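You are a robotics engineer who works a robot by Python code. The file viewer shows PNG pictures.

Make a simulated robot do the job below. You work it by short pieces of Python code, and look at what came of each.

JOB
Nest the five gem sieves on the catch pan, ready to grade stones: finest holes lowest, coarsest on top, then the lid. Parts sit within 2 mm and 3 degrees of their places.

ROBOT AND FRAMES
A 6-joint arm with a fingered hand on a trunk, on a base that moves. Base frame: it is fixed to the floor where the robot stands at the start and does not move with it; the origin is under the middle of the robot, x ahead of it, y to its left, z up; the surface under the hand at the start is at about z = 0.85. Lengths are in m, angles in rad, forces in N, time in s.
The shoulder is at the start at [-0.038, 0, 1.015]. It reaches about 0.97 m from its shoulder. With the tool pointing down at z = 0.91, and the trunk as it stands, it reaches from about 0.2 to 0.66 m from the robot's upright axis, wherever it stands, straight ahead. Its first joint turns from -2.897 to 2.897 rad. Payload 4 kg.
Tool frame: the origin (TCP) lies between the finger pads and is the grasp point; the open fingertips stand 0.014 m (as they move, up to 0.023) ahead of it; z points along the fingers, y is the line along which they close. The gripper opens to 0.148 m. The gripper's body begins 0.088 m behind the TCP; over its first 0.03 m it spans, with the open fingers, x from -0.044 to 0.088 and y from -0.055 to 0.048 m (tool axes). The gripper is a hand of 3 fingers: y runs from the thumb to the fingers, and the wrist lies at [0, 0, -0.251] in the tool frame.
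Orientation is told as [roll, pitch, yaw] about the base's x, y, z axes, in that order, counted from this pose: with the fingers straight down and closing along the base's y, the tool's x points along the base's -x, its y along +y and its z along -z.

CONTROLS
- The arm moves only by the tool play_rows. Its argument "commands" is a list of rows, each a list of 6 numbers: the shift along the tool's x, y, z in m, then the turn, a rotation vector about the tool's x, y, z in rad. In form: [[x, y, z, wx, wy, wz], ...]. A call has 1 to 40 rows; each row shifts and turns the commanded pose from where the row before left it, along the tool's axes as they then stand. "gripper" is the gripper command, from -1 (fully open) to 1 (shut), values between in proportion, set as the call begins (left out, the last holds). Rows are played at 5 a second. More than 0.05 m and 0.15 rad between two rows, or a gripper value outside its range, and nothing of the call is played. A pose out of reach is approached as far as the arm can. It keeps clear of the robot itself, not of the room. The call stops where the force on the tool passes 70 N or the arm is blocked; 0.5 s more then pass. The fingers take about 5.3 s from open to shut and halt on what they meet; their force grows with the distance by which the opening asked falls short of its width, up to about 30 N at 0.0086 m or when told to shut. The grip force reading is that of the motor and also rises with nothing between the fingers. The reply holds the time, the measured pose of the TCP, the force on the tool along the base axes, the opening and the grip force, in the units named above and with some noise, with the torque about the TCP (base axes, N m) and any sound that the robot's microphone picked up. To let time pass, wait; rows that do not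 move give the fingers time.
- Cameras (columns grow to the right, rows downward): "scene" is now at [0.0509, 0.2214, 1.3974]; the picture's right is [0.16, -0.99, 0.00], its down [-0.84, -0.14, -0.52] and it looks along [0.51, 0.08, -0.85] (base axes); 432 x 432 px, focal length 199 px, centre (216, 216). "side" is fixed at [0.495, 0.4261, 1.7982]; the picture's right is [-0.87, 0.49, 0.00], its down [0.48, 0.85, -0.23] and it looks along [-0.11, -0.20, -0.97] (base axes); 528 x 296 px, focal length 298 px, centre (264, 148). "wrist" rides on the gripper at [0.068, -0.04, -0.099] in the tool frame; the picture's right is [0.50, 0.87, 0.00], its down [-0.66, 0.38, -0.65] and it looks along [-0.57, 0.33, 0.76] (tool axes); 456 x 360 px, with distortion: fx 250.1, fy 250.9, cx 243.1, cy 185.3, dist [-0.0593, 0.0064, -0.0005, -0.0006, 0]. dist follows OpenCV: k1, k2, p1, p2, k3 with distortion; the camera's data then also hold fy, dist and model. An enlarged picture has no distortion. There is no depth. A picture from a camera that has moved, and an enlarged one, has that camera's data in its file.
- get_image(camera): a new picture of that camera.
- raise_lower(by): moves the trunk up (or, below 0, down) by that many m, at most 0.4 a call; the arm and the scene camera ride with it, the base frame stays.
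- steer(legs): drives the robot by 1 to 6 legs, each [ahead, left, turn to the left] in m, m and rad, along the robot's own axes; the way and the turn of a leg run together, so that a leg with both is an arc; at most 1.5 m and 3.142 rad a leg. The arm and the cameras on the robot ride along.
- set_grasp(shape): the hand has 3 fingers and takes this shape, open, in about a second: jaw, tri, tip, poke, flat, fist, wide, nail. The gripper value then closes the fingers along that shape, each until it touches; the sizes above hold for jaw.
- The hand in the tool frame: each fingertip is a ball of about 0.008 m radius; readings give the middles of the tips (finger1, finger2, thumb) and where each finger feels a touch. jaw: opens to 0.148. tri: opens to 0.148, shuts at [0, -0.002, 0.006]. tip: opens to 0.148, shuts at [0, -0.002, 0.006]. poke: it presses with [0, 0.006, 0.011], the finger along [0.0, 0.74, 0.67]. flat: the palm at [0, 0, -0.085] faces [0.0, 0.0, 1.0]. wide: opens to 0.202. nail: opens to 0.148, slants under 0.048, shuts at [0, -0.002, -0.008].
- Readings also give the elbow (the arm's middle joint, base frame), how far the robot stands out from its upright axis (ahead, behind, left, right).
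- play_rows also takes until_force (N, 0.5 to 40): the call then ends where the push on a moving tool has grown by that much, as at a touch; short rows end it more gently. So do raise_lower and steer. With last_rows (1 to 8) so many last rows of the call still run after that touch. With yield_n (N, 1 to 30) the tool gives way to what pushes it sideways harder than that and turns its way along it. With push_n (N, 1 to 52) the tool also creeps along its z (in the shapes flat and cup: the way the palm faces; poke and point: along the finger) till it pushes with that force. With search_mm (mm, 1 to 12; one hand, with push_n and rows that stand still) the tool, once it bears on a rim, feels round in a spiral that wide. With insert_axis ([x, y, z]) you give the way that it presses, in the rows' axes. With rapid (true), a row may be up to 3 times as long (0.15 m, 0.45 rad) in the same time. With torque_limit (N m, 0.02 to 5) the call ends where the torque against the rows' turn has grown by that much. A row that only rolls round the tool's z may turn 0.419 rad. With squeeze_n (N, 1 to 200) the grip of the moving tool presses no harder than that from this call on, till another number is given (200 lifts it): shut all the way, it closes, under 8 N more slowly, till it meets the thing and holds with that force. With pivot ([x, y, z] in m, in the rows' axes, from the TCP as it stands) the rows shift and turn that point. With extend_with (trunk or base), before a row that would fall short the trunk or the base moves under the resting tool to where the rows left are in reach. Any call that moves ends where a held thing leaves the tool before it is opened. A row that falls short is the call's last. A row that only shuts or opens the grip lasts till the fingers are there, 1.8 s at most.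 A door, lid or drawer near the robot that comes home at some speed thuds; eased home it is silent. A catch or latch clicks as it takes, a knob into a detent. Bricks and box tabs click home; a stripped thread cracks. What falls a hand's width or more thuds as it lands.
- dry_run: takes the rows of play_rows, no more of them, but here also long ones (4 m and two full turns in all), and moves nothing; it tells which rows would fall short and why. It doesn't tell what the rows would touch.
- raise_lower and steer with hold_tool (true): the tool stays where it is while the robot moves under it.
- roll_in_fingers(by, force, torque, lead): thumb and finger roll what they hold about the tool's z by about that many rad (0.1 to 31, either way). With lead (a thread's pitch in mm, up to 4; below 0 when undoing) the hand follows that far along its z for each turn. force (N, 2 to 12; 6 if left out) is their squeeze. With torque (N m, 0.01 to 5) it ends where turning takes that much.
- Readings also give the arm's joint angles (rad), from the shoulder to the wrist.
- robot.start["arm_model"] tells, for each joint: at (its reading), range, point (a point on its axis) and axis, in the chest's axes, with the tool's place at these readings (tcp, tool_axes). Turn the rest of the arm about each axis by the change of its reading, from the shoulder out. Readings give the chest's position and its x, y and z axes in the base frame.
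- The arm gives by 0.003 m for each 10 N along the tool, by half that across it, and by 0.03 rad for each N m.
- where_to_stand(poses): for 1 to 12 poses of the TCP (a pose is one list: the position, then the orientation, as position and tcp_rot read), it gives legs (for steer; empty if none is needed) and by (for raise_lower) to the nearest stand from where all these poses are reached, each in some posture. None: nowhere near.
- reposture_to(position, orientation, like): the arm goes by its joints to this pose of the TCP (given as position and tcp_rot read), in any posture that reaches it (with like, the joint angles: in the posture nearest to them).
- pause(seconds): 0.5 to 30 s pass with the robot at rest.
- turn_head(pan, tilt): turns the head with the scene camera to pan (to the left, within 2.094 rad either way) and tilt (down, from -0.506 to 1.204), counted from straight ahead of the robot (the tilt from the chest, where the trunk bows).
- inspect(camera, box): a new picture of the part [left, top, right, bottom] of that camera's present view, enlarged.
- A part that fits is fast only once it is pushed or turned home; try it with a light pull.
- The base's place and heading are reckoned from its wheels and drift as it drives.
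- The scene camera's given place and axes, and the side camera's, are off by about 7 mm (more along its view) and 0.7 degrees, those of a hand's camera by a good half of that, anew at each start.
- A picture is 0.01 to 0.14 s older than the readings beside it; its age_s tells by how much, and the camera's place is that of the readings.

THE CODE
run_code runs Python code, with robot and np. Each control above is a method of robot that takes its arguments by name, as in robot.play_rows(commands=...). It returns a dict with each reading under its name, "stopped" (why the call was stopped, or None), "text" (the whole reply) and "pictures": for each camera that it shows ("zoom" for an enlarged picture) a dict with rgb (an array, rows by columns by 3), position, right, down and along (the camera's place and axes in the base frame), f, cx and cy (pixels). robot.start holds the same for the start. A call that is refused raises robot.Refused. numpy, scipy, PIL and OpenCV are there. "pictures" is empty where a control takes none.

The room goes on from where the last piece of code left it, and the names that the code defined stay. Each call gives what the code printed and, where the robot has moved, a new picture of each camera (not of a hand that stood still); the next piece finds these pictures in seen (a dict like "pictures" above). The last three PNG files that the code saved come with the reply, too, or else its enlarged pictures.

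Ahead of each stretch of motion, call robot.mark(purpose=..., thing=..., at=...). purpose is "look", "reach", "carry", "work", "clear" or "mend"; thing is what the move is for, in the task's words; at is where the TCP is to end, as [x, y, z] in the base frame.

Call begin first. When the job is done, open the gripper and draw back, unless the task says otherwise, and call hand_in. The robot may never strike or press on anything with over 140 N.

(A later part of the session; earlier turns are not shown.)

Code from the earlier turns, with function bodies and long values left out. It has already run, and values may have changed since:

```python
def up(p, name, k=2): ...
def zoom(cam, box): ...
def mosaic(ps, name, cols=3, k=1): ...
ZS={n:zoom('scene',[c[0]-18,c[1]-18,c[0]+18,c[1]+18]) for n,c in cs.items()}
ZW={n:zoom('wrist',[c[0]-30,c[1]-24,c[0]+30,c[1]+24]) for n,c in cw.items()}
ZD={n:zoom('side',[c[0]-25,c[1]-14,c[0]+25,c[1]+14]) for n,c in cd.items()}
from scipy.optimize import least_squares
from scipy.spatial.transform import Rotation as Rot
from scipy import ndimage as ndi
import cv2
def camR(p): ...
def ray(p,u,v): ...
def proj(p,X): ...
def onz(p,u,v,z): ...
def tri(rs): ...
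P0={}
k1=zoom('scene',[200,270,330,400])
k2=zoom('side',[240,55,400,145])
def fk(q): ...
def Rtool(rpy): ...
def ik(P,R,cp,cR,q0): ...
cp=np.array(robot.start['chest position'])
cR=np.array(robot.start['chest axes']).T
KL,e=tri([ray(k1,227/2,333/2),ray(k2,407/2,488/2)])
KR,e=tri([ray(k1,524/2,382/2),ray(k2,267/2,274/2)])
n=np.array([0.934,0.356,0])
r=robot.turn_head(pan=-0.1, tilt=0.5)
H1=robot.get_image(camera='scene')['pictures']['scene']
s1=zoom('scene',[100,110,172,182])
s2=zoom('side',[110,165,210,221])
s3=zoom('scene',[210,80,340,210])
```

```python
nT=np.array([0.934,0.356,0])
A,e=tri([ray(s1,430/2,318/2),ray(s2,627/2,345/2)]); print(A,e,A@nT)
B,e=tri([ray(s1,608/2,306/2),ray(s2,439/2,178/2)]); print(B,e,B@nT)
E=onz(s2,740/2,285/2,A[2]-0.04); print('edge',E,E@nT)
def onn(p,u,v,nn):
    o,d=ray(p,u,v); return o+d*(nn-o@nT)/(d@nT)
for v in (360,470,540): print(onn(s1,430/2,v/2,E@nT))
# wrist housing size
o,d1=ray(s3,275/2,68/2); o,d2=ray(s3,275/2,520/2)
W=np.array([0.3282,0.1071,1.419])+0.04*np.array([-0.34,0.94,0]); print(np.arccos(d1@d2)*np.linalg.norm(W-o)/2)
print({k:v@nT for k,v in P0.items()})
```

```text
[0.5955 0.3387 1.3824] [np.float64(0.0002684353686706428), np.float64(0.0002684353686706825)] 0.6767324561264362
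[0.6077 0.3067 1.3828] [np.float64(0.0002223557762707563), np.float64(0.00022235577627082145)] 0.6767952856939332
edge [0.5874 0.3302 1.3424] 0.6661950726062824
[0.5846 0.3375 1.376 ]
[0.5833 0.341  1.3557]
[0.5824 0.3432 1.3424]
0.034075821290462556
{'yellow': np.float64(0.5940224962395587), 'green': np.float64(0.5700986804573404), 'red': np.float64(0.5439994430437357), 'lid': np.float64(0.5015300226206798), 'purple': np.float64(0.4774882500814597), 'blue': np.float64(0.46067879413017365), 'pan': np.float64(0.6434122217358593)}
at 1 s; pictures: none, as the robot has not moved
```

```python
ST=dict(robot.start)
def upd(r):
    for k,v in r.items():
        if k!='pictures': ST[k]=v
    return r
def cur(): return np.array(ST['position']), Rtool(ST['tcp_rot'])
def to_rows(P,R,poses):
    rows=[]
    for p,r in poses:
        rows.append([float(x) for x in np.r_[R.T@(p-P), Rot.from_matrix(R.T@r).as_rotvec()]]); P,R=p,r
    return rows
sh=np.array([0,0.22,0])
tp=[((0.5455,0.17,0.95),-0.4),((0.5455,0.17,0.88),-0.4),((0.484,0.537,0.95),-0.4),((0.484,0.537,0.90),-0.4),((0.484,0.537,1.04),-0.4),((0.554,0.075,0.88),-0.4),((0.44,0.254,0.88),-0.4)]
rows=to_rows(*cur(),[(np.array(p)-sh,Rtool([0,0,y])) for p,y in tp])
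print(robot.dry_run(commands=rows)['text'])
for p,y in tp: print(p,ik(np.array(p)-sh,Rtool([0,0,y]),cp,cR,np.array(ST['joint angles'])))
# second scene view for calibration
ZS2={}
for n_,X in P0.items():
    c=proj(H1,X)[0]; ZS2[n_]=zoom('scene',[c[0]-18,c[1]-16,c[0]+18,c[1]+20])
mosaic(list(ZS2.values()),'a.png',4)
```

```text
every row is in reach
fingertips at the last pose, as now bent (base frame): [[0.391, 0.098, 0.875], [0.522, 0.043, 0.875], [0.409, -0.042, 0.875]]
(0.5455, 0.17, 0.95) (array([ 0.0934,  0.4379,  0.    ,  1.3282,  0.0192,  1.1843, -1.2697]), np.float64(3.216217587018336e-11))
(0.5455, 0.17, 0.88) (array([ 0.0911,  0.5086,  0.    ,  1.4158,  0.0203,  1.0259, -1.2708]), np.float64(2.2841403097219672e-11))
(0.484, 0.537, 0.95) (array([-0.5863,  0.5406,  0.    ,  1.1974, -0.1117,  1.2449, -0.5571]), np.float64(5.603634403042991e-09))
(0.484, 0.537, 0.9) (array([-0.5772,  0.5827,  0.    ,  1.2692, -0.1154,  1.1307, -0.5527]), np.float64(3.545762366199688e-09))
(0.484, 0.537, 1.04) (array([-0.6033,  0.51  ,  0.    ,  0.9924, -0.1089,  1.481 , -0.5663]), np.float64(3.9600127365078123e-08))
(0.554, 0.075, 0.88) (array([ 0.2544,  0.5778,  0.    ,  1.2958,  0.0544,  1.0825, -1.4462]), np.float64(4.27530149172723e-09))
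(0.44, 0.254, 0.88) (array([-0.0752,  0.2614,  0.    ,  1.8572, -0.0194,  0.8315, -1.0839]), np.float64(2.9327721007700684e-15))
at 1 s; pictures: scene, wrist, side, a.png
```

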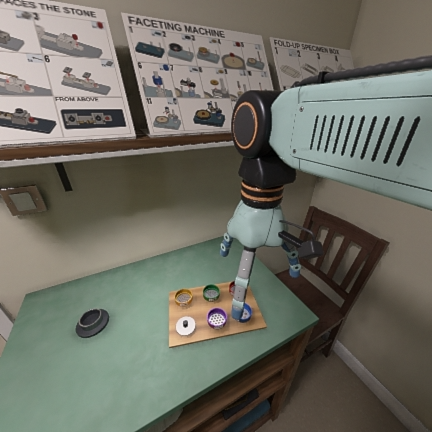

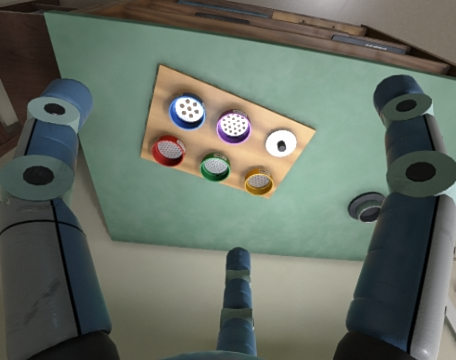

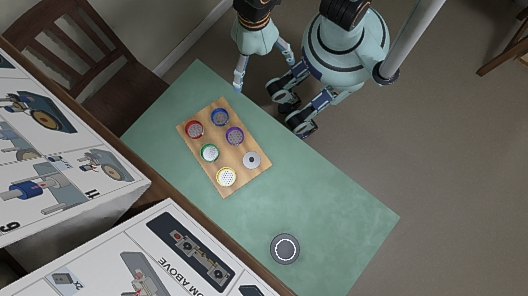

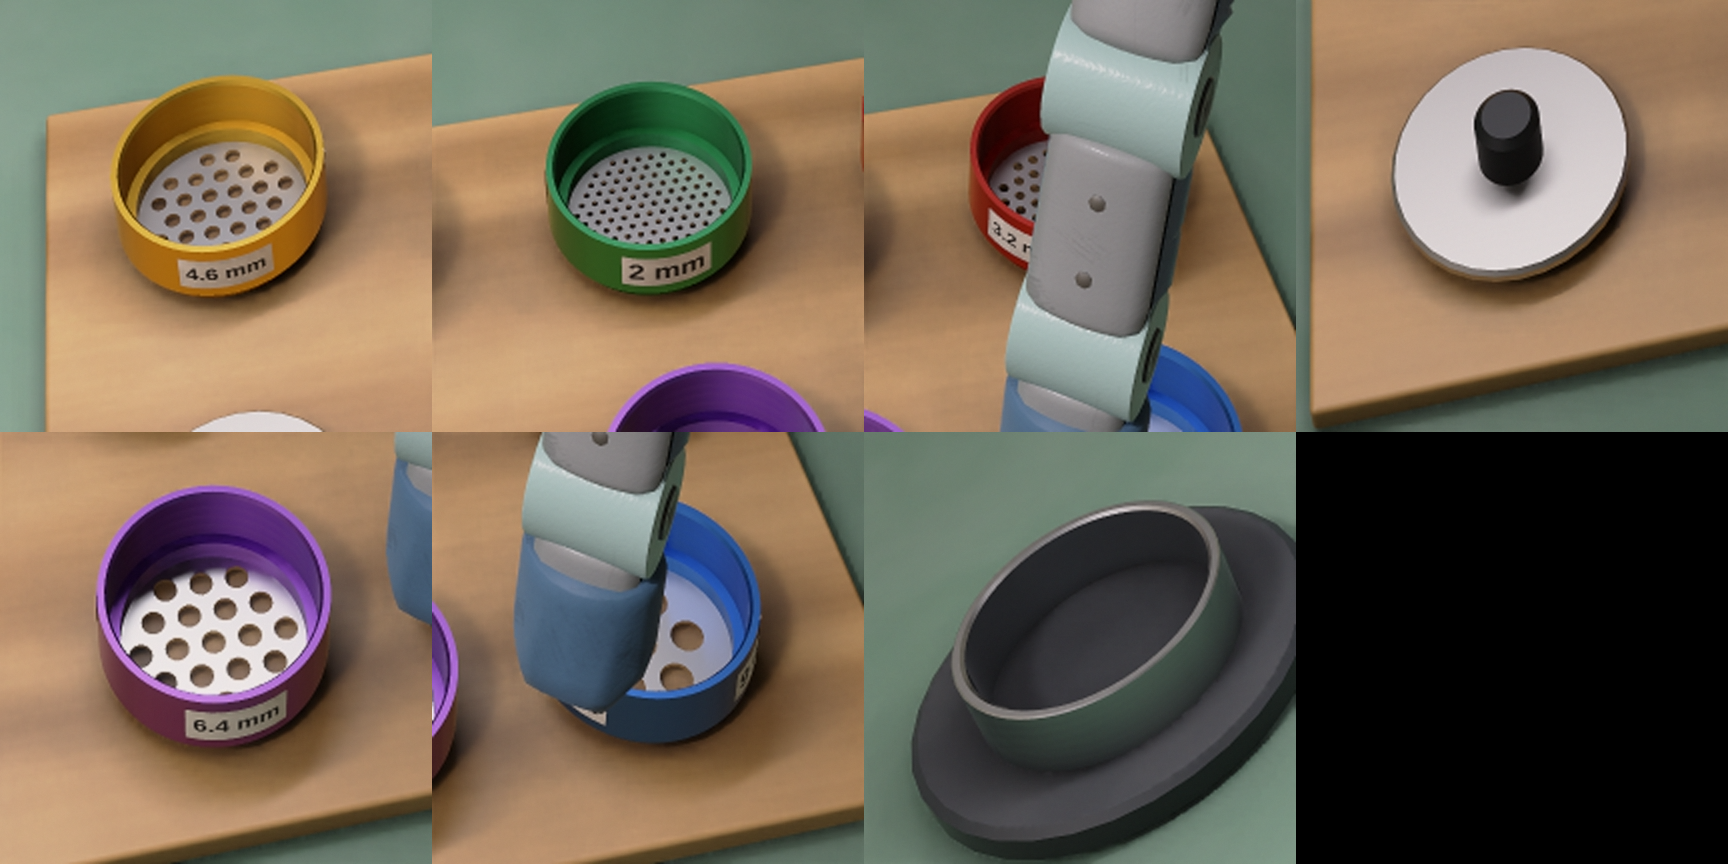

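```python
robot.mark(purpose='reach', thing='sieves and catch pan (stand where both are in reach)', at=[0.30,0.39,1.168])
r=upd(robot.steer(legs=[[0.02,0.215,0.18]])); print(r['text'])
```

```text
time_s: 4.1
position: [0.3055, 0.3783, 1.1693]
tcp_rot: [0.0, -0.002, 0.181]
force: [-0.1, -0.3, -0.3]
wrist_torque: [-0.01, 0.04, -0.01]
width: 0.148
gripper_force: 0.1
shape: jaw
fingertips: [[0.0707, 0.0409, 0.0063], [-0.0714, 0.041, 0.0058], [0.0005, -0.0819, 0.0063]]
joint angles: [-0.36, -0.188, 0.0, 1.602, -0.068, 1.548, -1.216]
elbow: [0.0081, 0.2008, 1.3909]
trunk travel left (down, up): [-0.165, 0.152]
robot x, y, heading: [0.0024, 0.2164, 0.183]
stands out: [0.411, 0.314, 0.344, 0.26]
chest position: [-0.0646, 0.202, 1.021]
chest axes: [[0.9657, 0.1762, -0.1908], [-0.1796, 0.9837, -0.0003], [0.1877, 0.0345, 0.9816]]
head pan, tilt: [-0.099, 0.501]
at 4 s; pictures: scene, wrist, side
```

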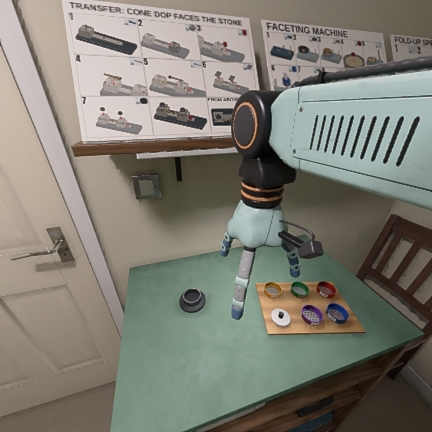

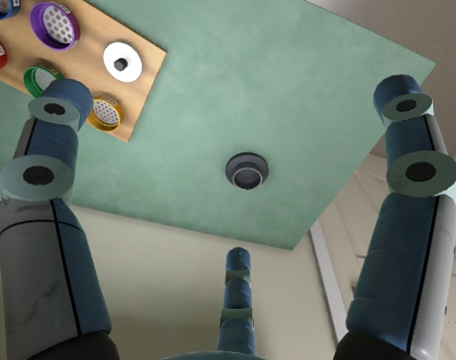

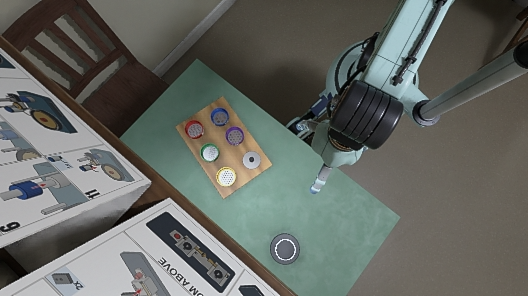

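```python
TH=np.linspace(0,2*np.pi,180,endpoint=False)
def circ(c,r,th=TH): return np.c_[c[0]+r*np.cos(th),c[1]+r*np.sin(th),np.full(len(th),c[2])]
def samp(p,X,sig=0.8):
    if '_g' not in p: p['_g']=np.stack([ndi.gaussian_filter(p['rgb'][...,k].astype(float),sig) for k in range(3)])
    uv=proj(p,X.reshape(-1,3))-0.5
    out=np.stack([ndi.map_coordinates(g,[uv[:,1],uv[:,0]],order=1,cval=np.nan) for g in p['_g']],-1)
    return out.reshape(X.shape[:-1]+(3,))
def polar(p,c,rs,th=TH):
    X=np.stack([c[0]+np.outer(np.cos(th),rs),c[1]+np.outer(np.sin(th),rs),np.full((len(th),len(rs)),c[2])],-1)
    return samp(p,X)
def fitrim(p,c0,rr=(0.0275,0.0305),search=0.010,mask=None):
    z=c0[2]; res=0.0002; L=rr[1]+search+0.002; g=np.arange(-L,L,res)
    X=np.stack([*np.meshgrid(c0[0]+g,c0[1]+g,indexing='ij'),np.full((len(g),len(g)),z)],-1)
    I=samp(p,X); I=np.where(np.isnan(I),np.nanmean(I),I)
    gx=np.stack([ndi.gaussian_filter(I[...,k],1,order=(1,0)) for k in range(3)],-1); gy=np.stack([ndi.gaussian_filter(I[...,k],1,order=(0,1)) for k in range(3)],-1)
    m=int(search/res); i0=int(round(L/res)); rs=np.arange(rr[0],rr[1],res)
    acc=np.zeros((len(rs),2*m+1,2*m+1))
    for t in TH[::2]:
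        G=np.minimum(np.linalg.norm(gx*np.cos(t)+gy*np.sin(t),axis=-1),20)**0.5
        for k,r in enumerate(rs):
            a=i0+int(round(r*np.cos(t)/res)); b=i0+int(round(r*np.sin(t)/res)); acc[k]+=G[a-m:a+m+1,b-m:b+m+1]
    k,a,b=np.unravel_index(acc.argmax(),acc.shape)
    return refine(p,np.array([c0[0]+g[i0+a-m],c0[1]+g[i0+b-m],z]),rs[k])
def refine(p,c,r,w=0.0006):
    c=np.array(c,float)
    for it in range(4):
        rs=r+np.linspace(-w,w,49); I=polar(p,c,rs)
        G=np.linalg.norm(np.gradient(ndi.gaussian_filter1d(np.nan_to_num(I),3,axis=1,mode='nearest'),axis=1),axis=-1)
        j=G.argmax(1); gm=G.max(1); ok=(j>5)&(j<43)&(gm>0.3)&~np.isnan(I).any((1,2))
        pts=np.c_[c[0]+rs[j]*np.cos(TH),c[1]+rs[j]*np.sin(TH)][ok]
        s=least_squares(lambda x:(np.hypot(*(pts-x[:2]).T)-x[2])*1e4,np.r_[c[:2],r],loss='cauchy',f_scale=1.0,x_scale=1e-3)
        c[:2]=s.x[:2]; r=s.x[2]
    return c,r,(np.abs(s.fun)<1.5).sum()/len(TH)
def draw(p,curves,k=1):
    im=cv2.resize(p['rgb'],None,fx=k,fy=k,interpolation=cv2.INTER_CUBIC) if k!=1 else p['rgb'].copy()
    for C in curves:
        for u,v in proj(p,C)*k:
            if 0<=u<im.shape[1] and 0<=v<im.shape[0]: im[max(int(v-.5),0):int(v+.5)+1,max(int(u-.5),0):int(u+.5)+1]=(0,255,255)
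    return im
def zoomat(cam,X,rad=0.04,full=None):
    full=full or robot.get_image(camera=cam)['pictures'][cam]
    uv=proj(full,np.r_[circ(X,rad),circ(np.array(X)-[0,0,0.025],rad*0.85)]); h,w=full['rgb'].shape[:2]
    box=[max(uv[:,0].min(),0),max(uv[:,1].min(),0),min(uv[:,0].max(),w),min(uv[:,1].max(),h)]
    p=zoom(cam,[float(b) for b in box]); p['cam']=cam; p['tcp']=cur(); return p
ZS3={n_:zoomat('scene',X,0.045) for n_,X in P0.items()}
ZW3={n_:zoomat('wrist',P0[n_],0.05) for n_ in ['pan','lid','purple','yellow']}
ims=[]
for tag,Z in (('s3',ZS3),('w3',ZW3),('w0',ZW),('s0',ZS),('d',ZD)):
    for n_,p in Z.items():
        p['fit']=fitrim(p,P0[n_]); print(tag,n_,*p['fit'])
        ims.append(draw(p,[circ(*p['fit'][:2],TH[::3])]))
mosaic(ims[:11],'a.png',4); mosaic(ims[11:23],'b.png',4); mosaic(ims[23:],'c.png',3)
```

```text
s3 yellow [0.5453 0.2662 0.8857] 0.028117049360565284 0.36666666666666664
s3 green [0.5553 0.1713 0.8857] 0.028068423479813604 0.3333333333333333
s3 red [0.5537 0.0837 0.8815] 0.027659002039494885 0.1388888888888889
s3 lid [0.4501 0.257  0.8704] 0.029454239910016757 0.49444444444444446
s3 purple [0.4607 0.1616 0.8854] 0.02973047293715042 0.8722222222222222
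s3 blue [0.473  0.0804 0.8855] 0.02975573747677895 0.7555555555555555
s3 pan [0.489  0.5427 0.8929] 0.028082424596647216 0.5111111111111111
w3 pan [0.4754 0.5334 0.8929] 0.02726072829187559 0.4722222222222222
w3 lid [0.4403 0.2539 0.8704] 0.028196544773191775 0.9833333333333333
w3 purple [0.4507 0.1605 0.8854] 0.029260674709497735 0.9888888888888889
w3 yellow [0.5344 0.2646 0.8857] 0.02734789075958932 0.5611111111111111
w0 yellow [0.5307 0.2617 0.8857] 0.027396489766021864 0.9388888888888889
w0 green [0.5414 0.1683 0.8857] 0.029223089283363403 0.9833333333333333
w0 red [0.554  0.0765 0.8815] 0.029583322537058965 0.9888888888888889
w0 lid [0.4364 0.251  0.8704] 0.028181989169315923 0.9833333333333333
w0 purple [0.4471 0.1577 0.8854] 0.02929209562382135 0.9944444444444445
w0 blue [0.4601 0.0778 0.8855] 0.02926825828802478 1.0
w0 pan [0.4748 0.526  0.8929] 0.02724524488881957 0.32222222222222224
s0 yellow [0.5409 0.2678 0.8857] 0.02768194461676687 0.7222222222222222
s0 green [0.5507 0.1736 0.8857] 0.02952931801085762 0.6944444444444444
s0 red [0.5633 0.0795 0.8815] 0.029972686484181853 0.4777777777777778
s0 lid [0.4454 0.2579 0.8704] 0.028399102694595002 0.85
s0 purple [0.4551 0.1639 0.8854] 0.027602483994382664 0.7555555555555555
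s0 blue [0.4672 0.0836 0.8855] 0.02946075522899839 0.8277777777777777
s0 pan [0.4825 0.5385 0.8929] 0.02776329449925739 0.40555555555555556
d yellow [0.5363 0.2616 0.8857] 0.027512391300438428 0.9722222222222222
d green [0.546  0.1675 0.8857] 0.027513193598271594 0.7666666666666667
d red [0.5547 0.0734 0.8815] 0.027636516128606552 0.7277777777777777
d lid [0.4414 0.2517 0.8704] 0.028302797197526756 0.9888888888888889
d purple [0.451  0.1578 0.8854] 0.02755087212392406 0.9833333333333333
d blue [0.4633 0.0775 0.8855] 0.02937192469144374 0.9444444444444444
d pan [0.485  0.5352 0.8929] 0.02720750439973126 0.9388888888888889
at 4 s; pictures: a.png, b.png, c.png
```

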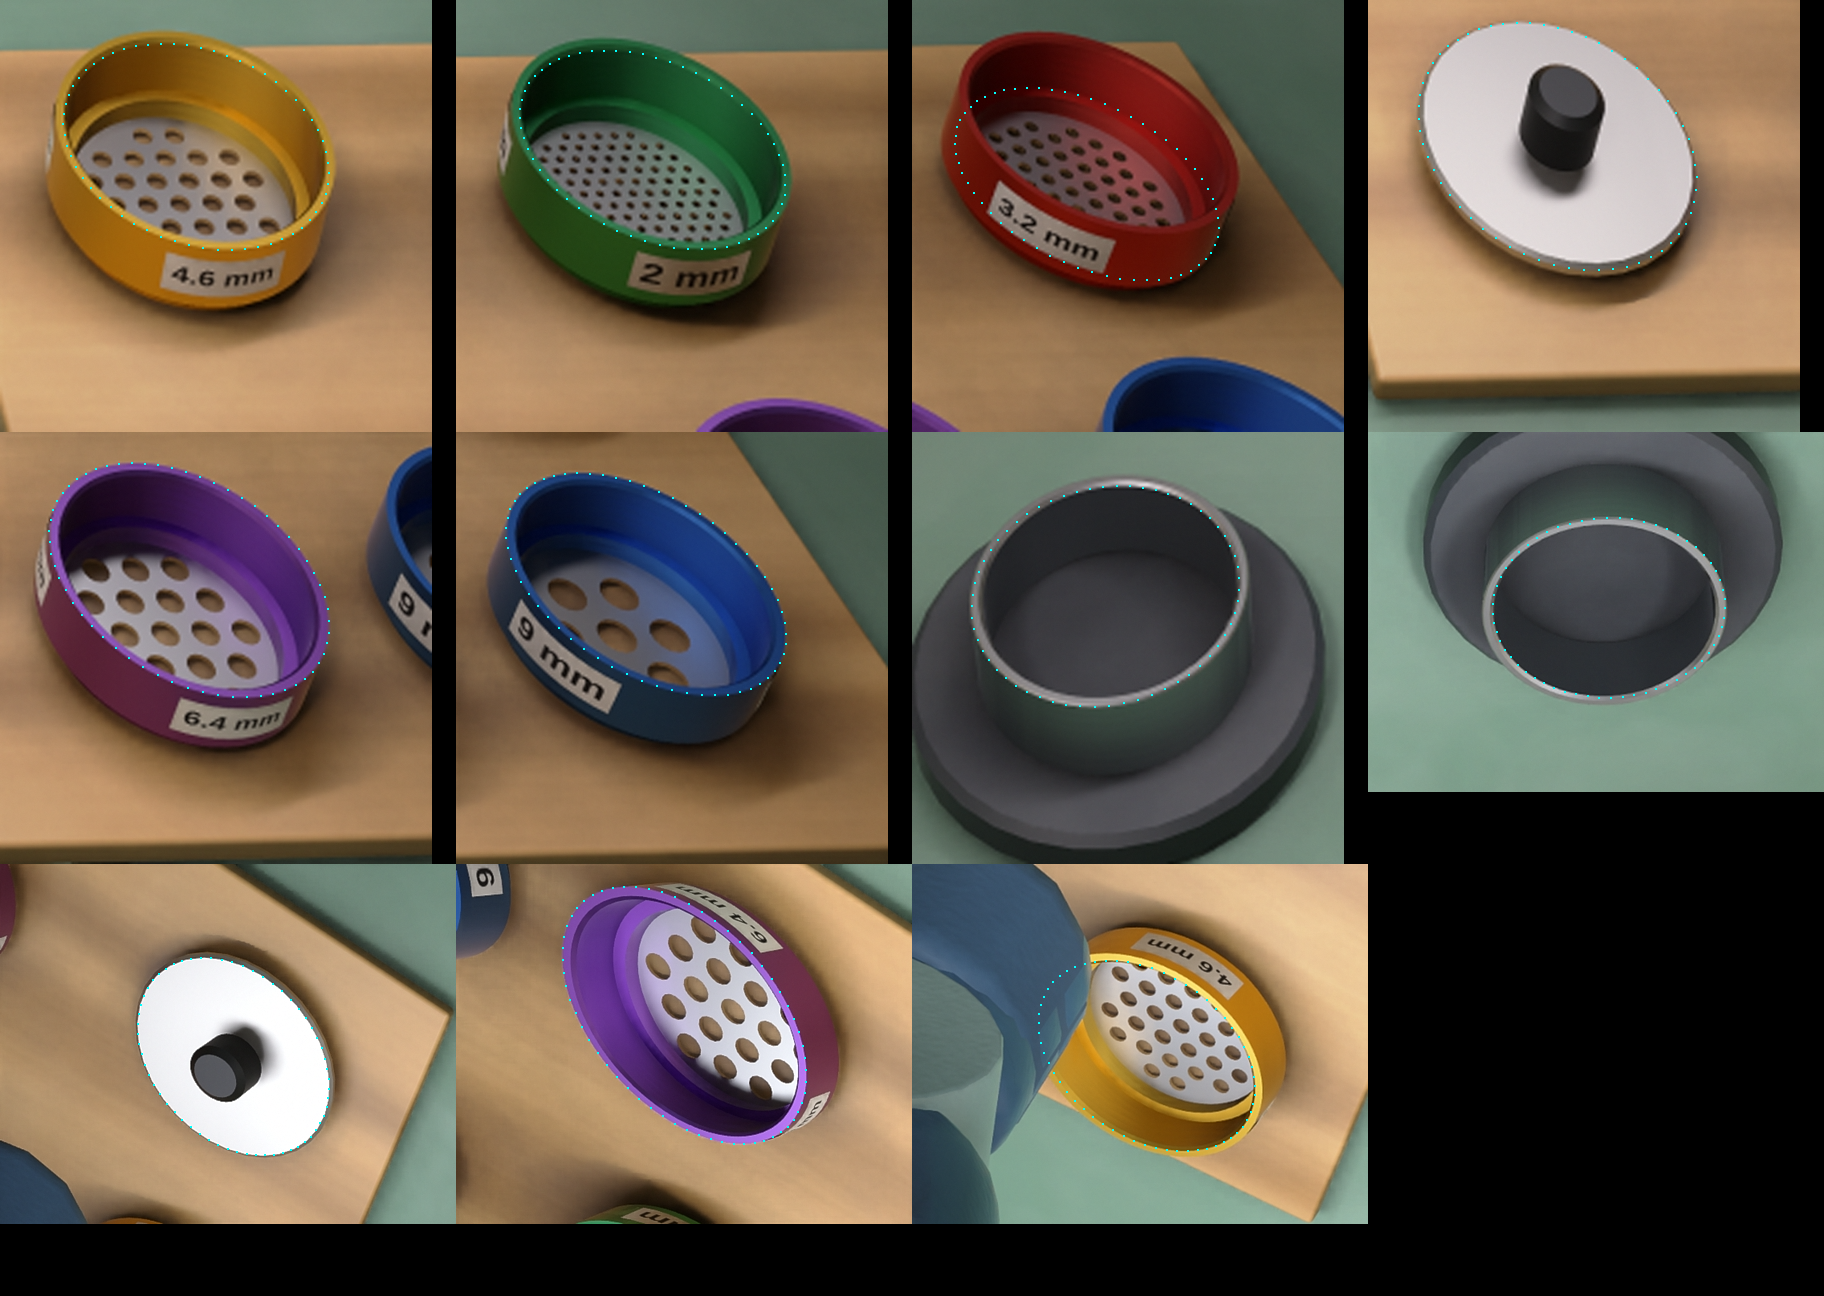

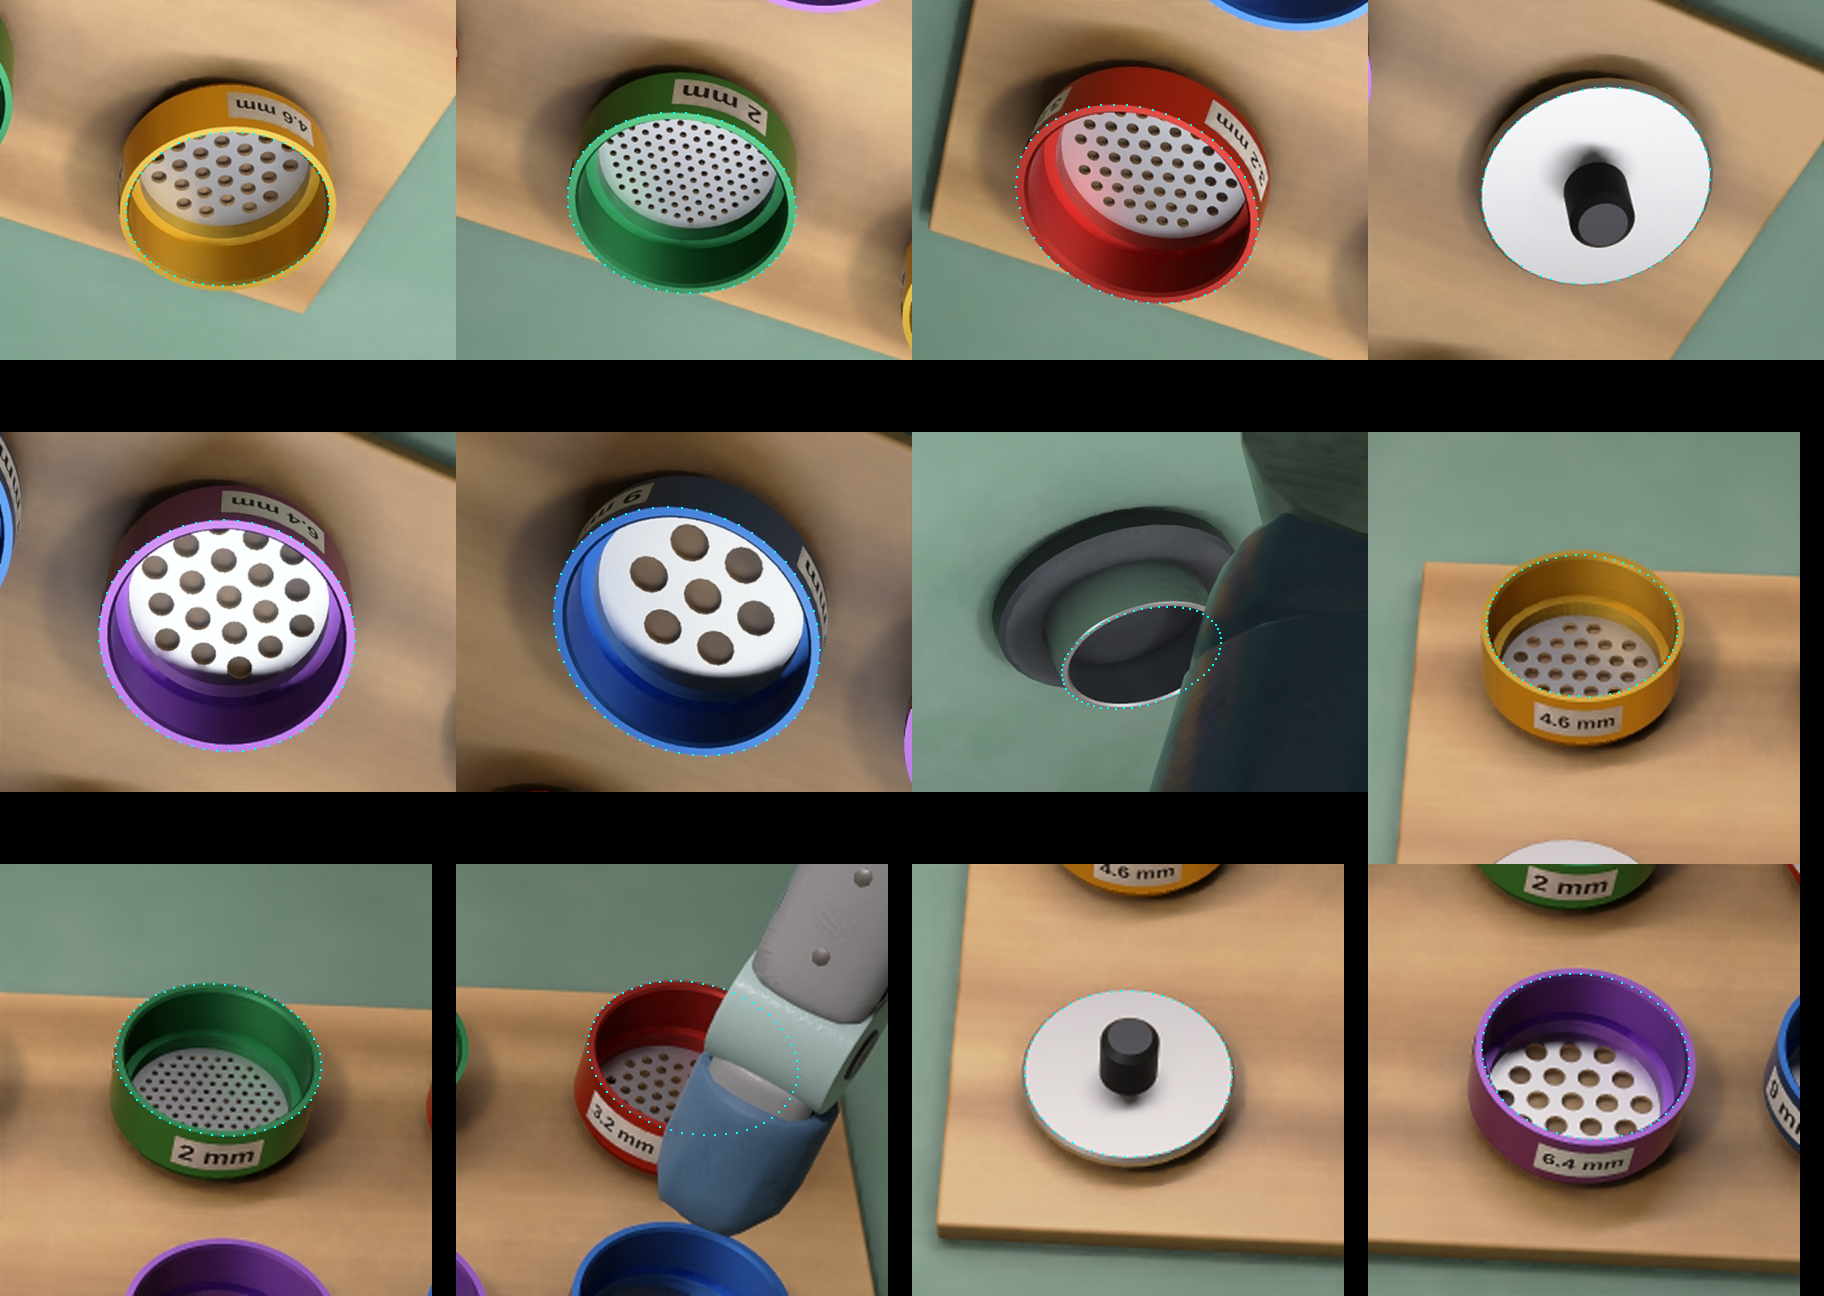

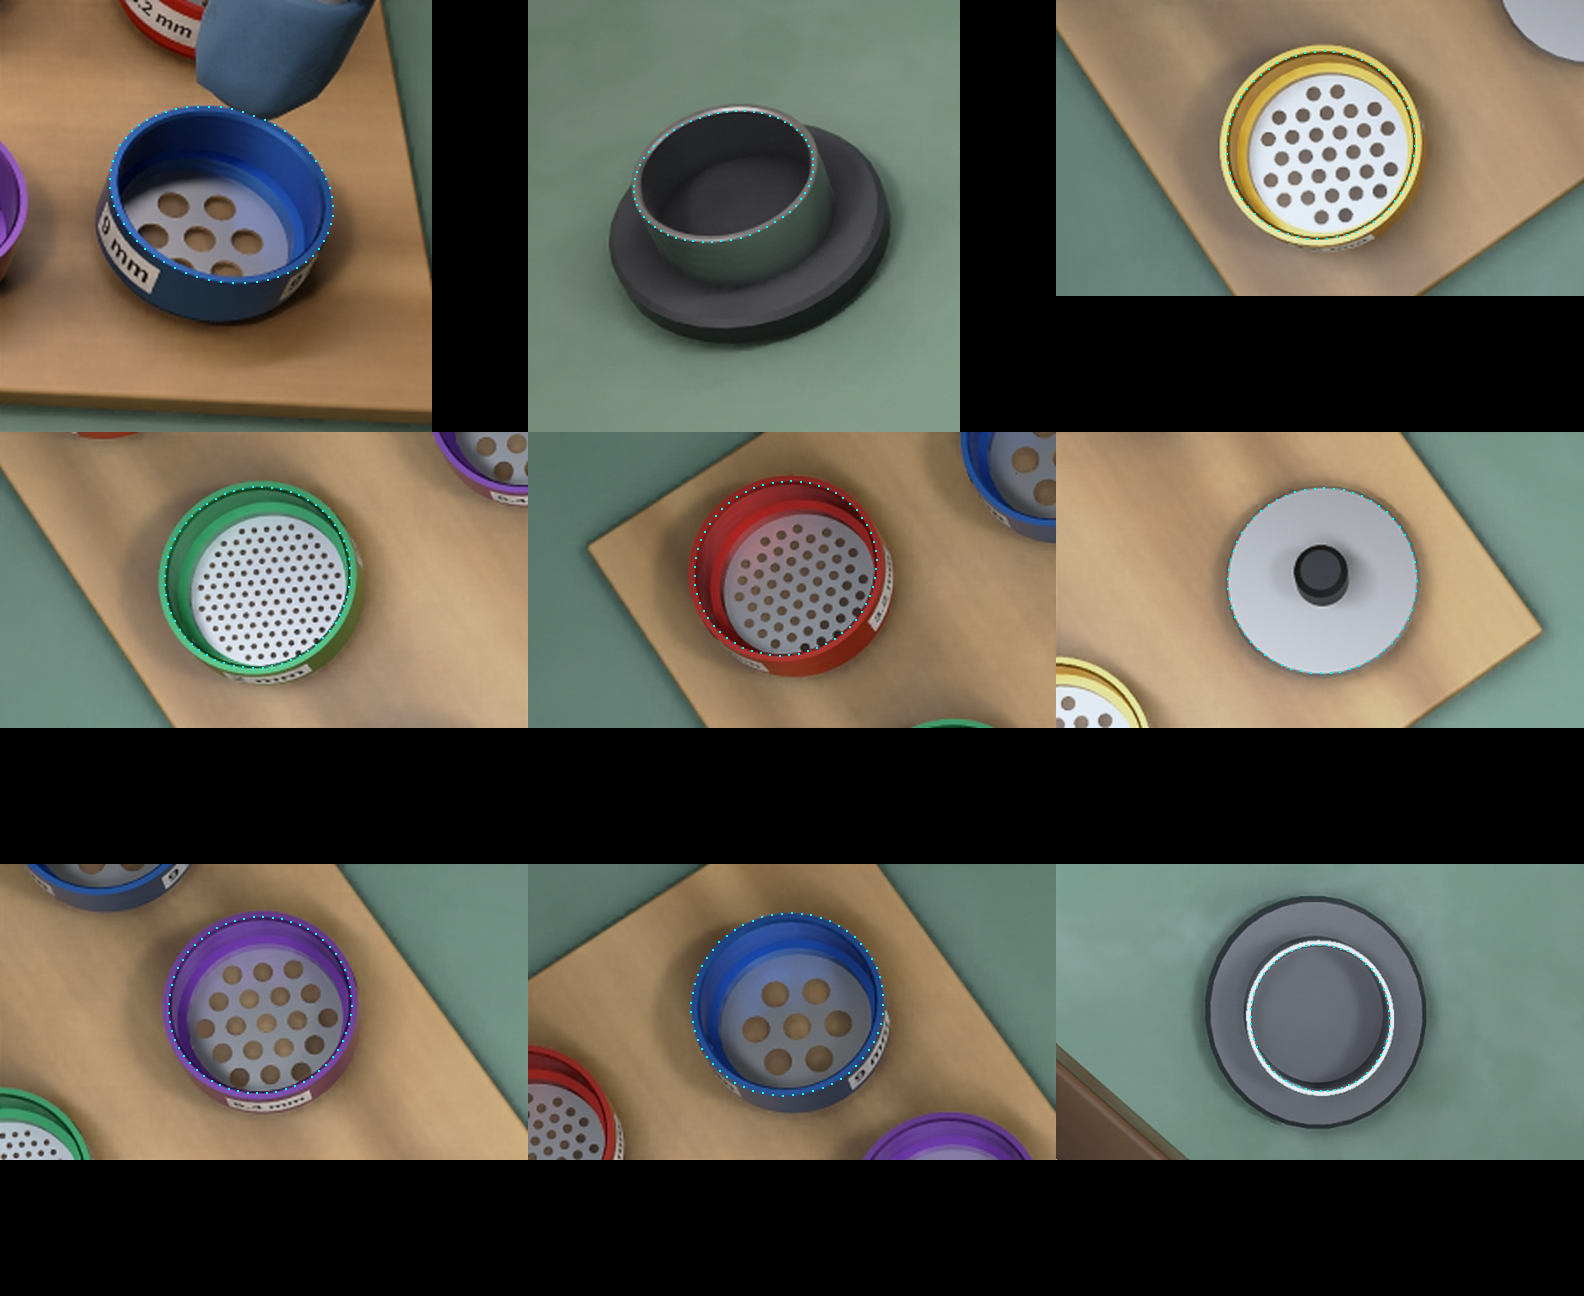

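```python
pw1=zoom('wrist',[0,90,130,195]); pw2=zoom('wrist',[326,88,456,193]); pw3=zoom('wrist',[175,240,305,345])
ps1=zoom('scene',[215,225,305,315]); pd1=zoom('side',[290,150,380,200])
mosaic([pw1,pw2,pw3],'a.png',3); up(ps1,'b.png'); up(pd1,'c.png')
T3=cur()
```

```text
at 4 s; pictures: a.png, b.png, c.png
```

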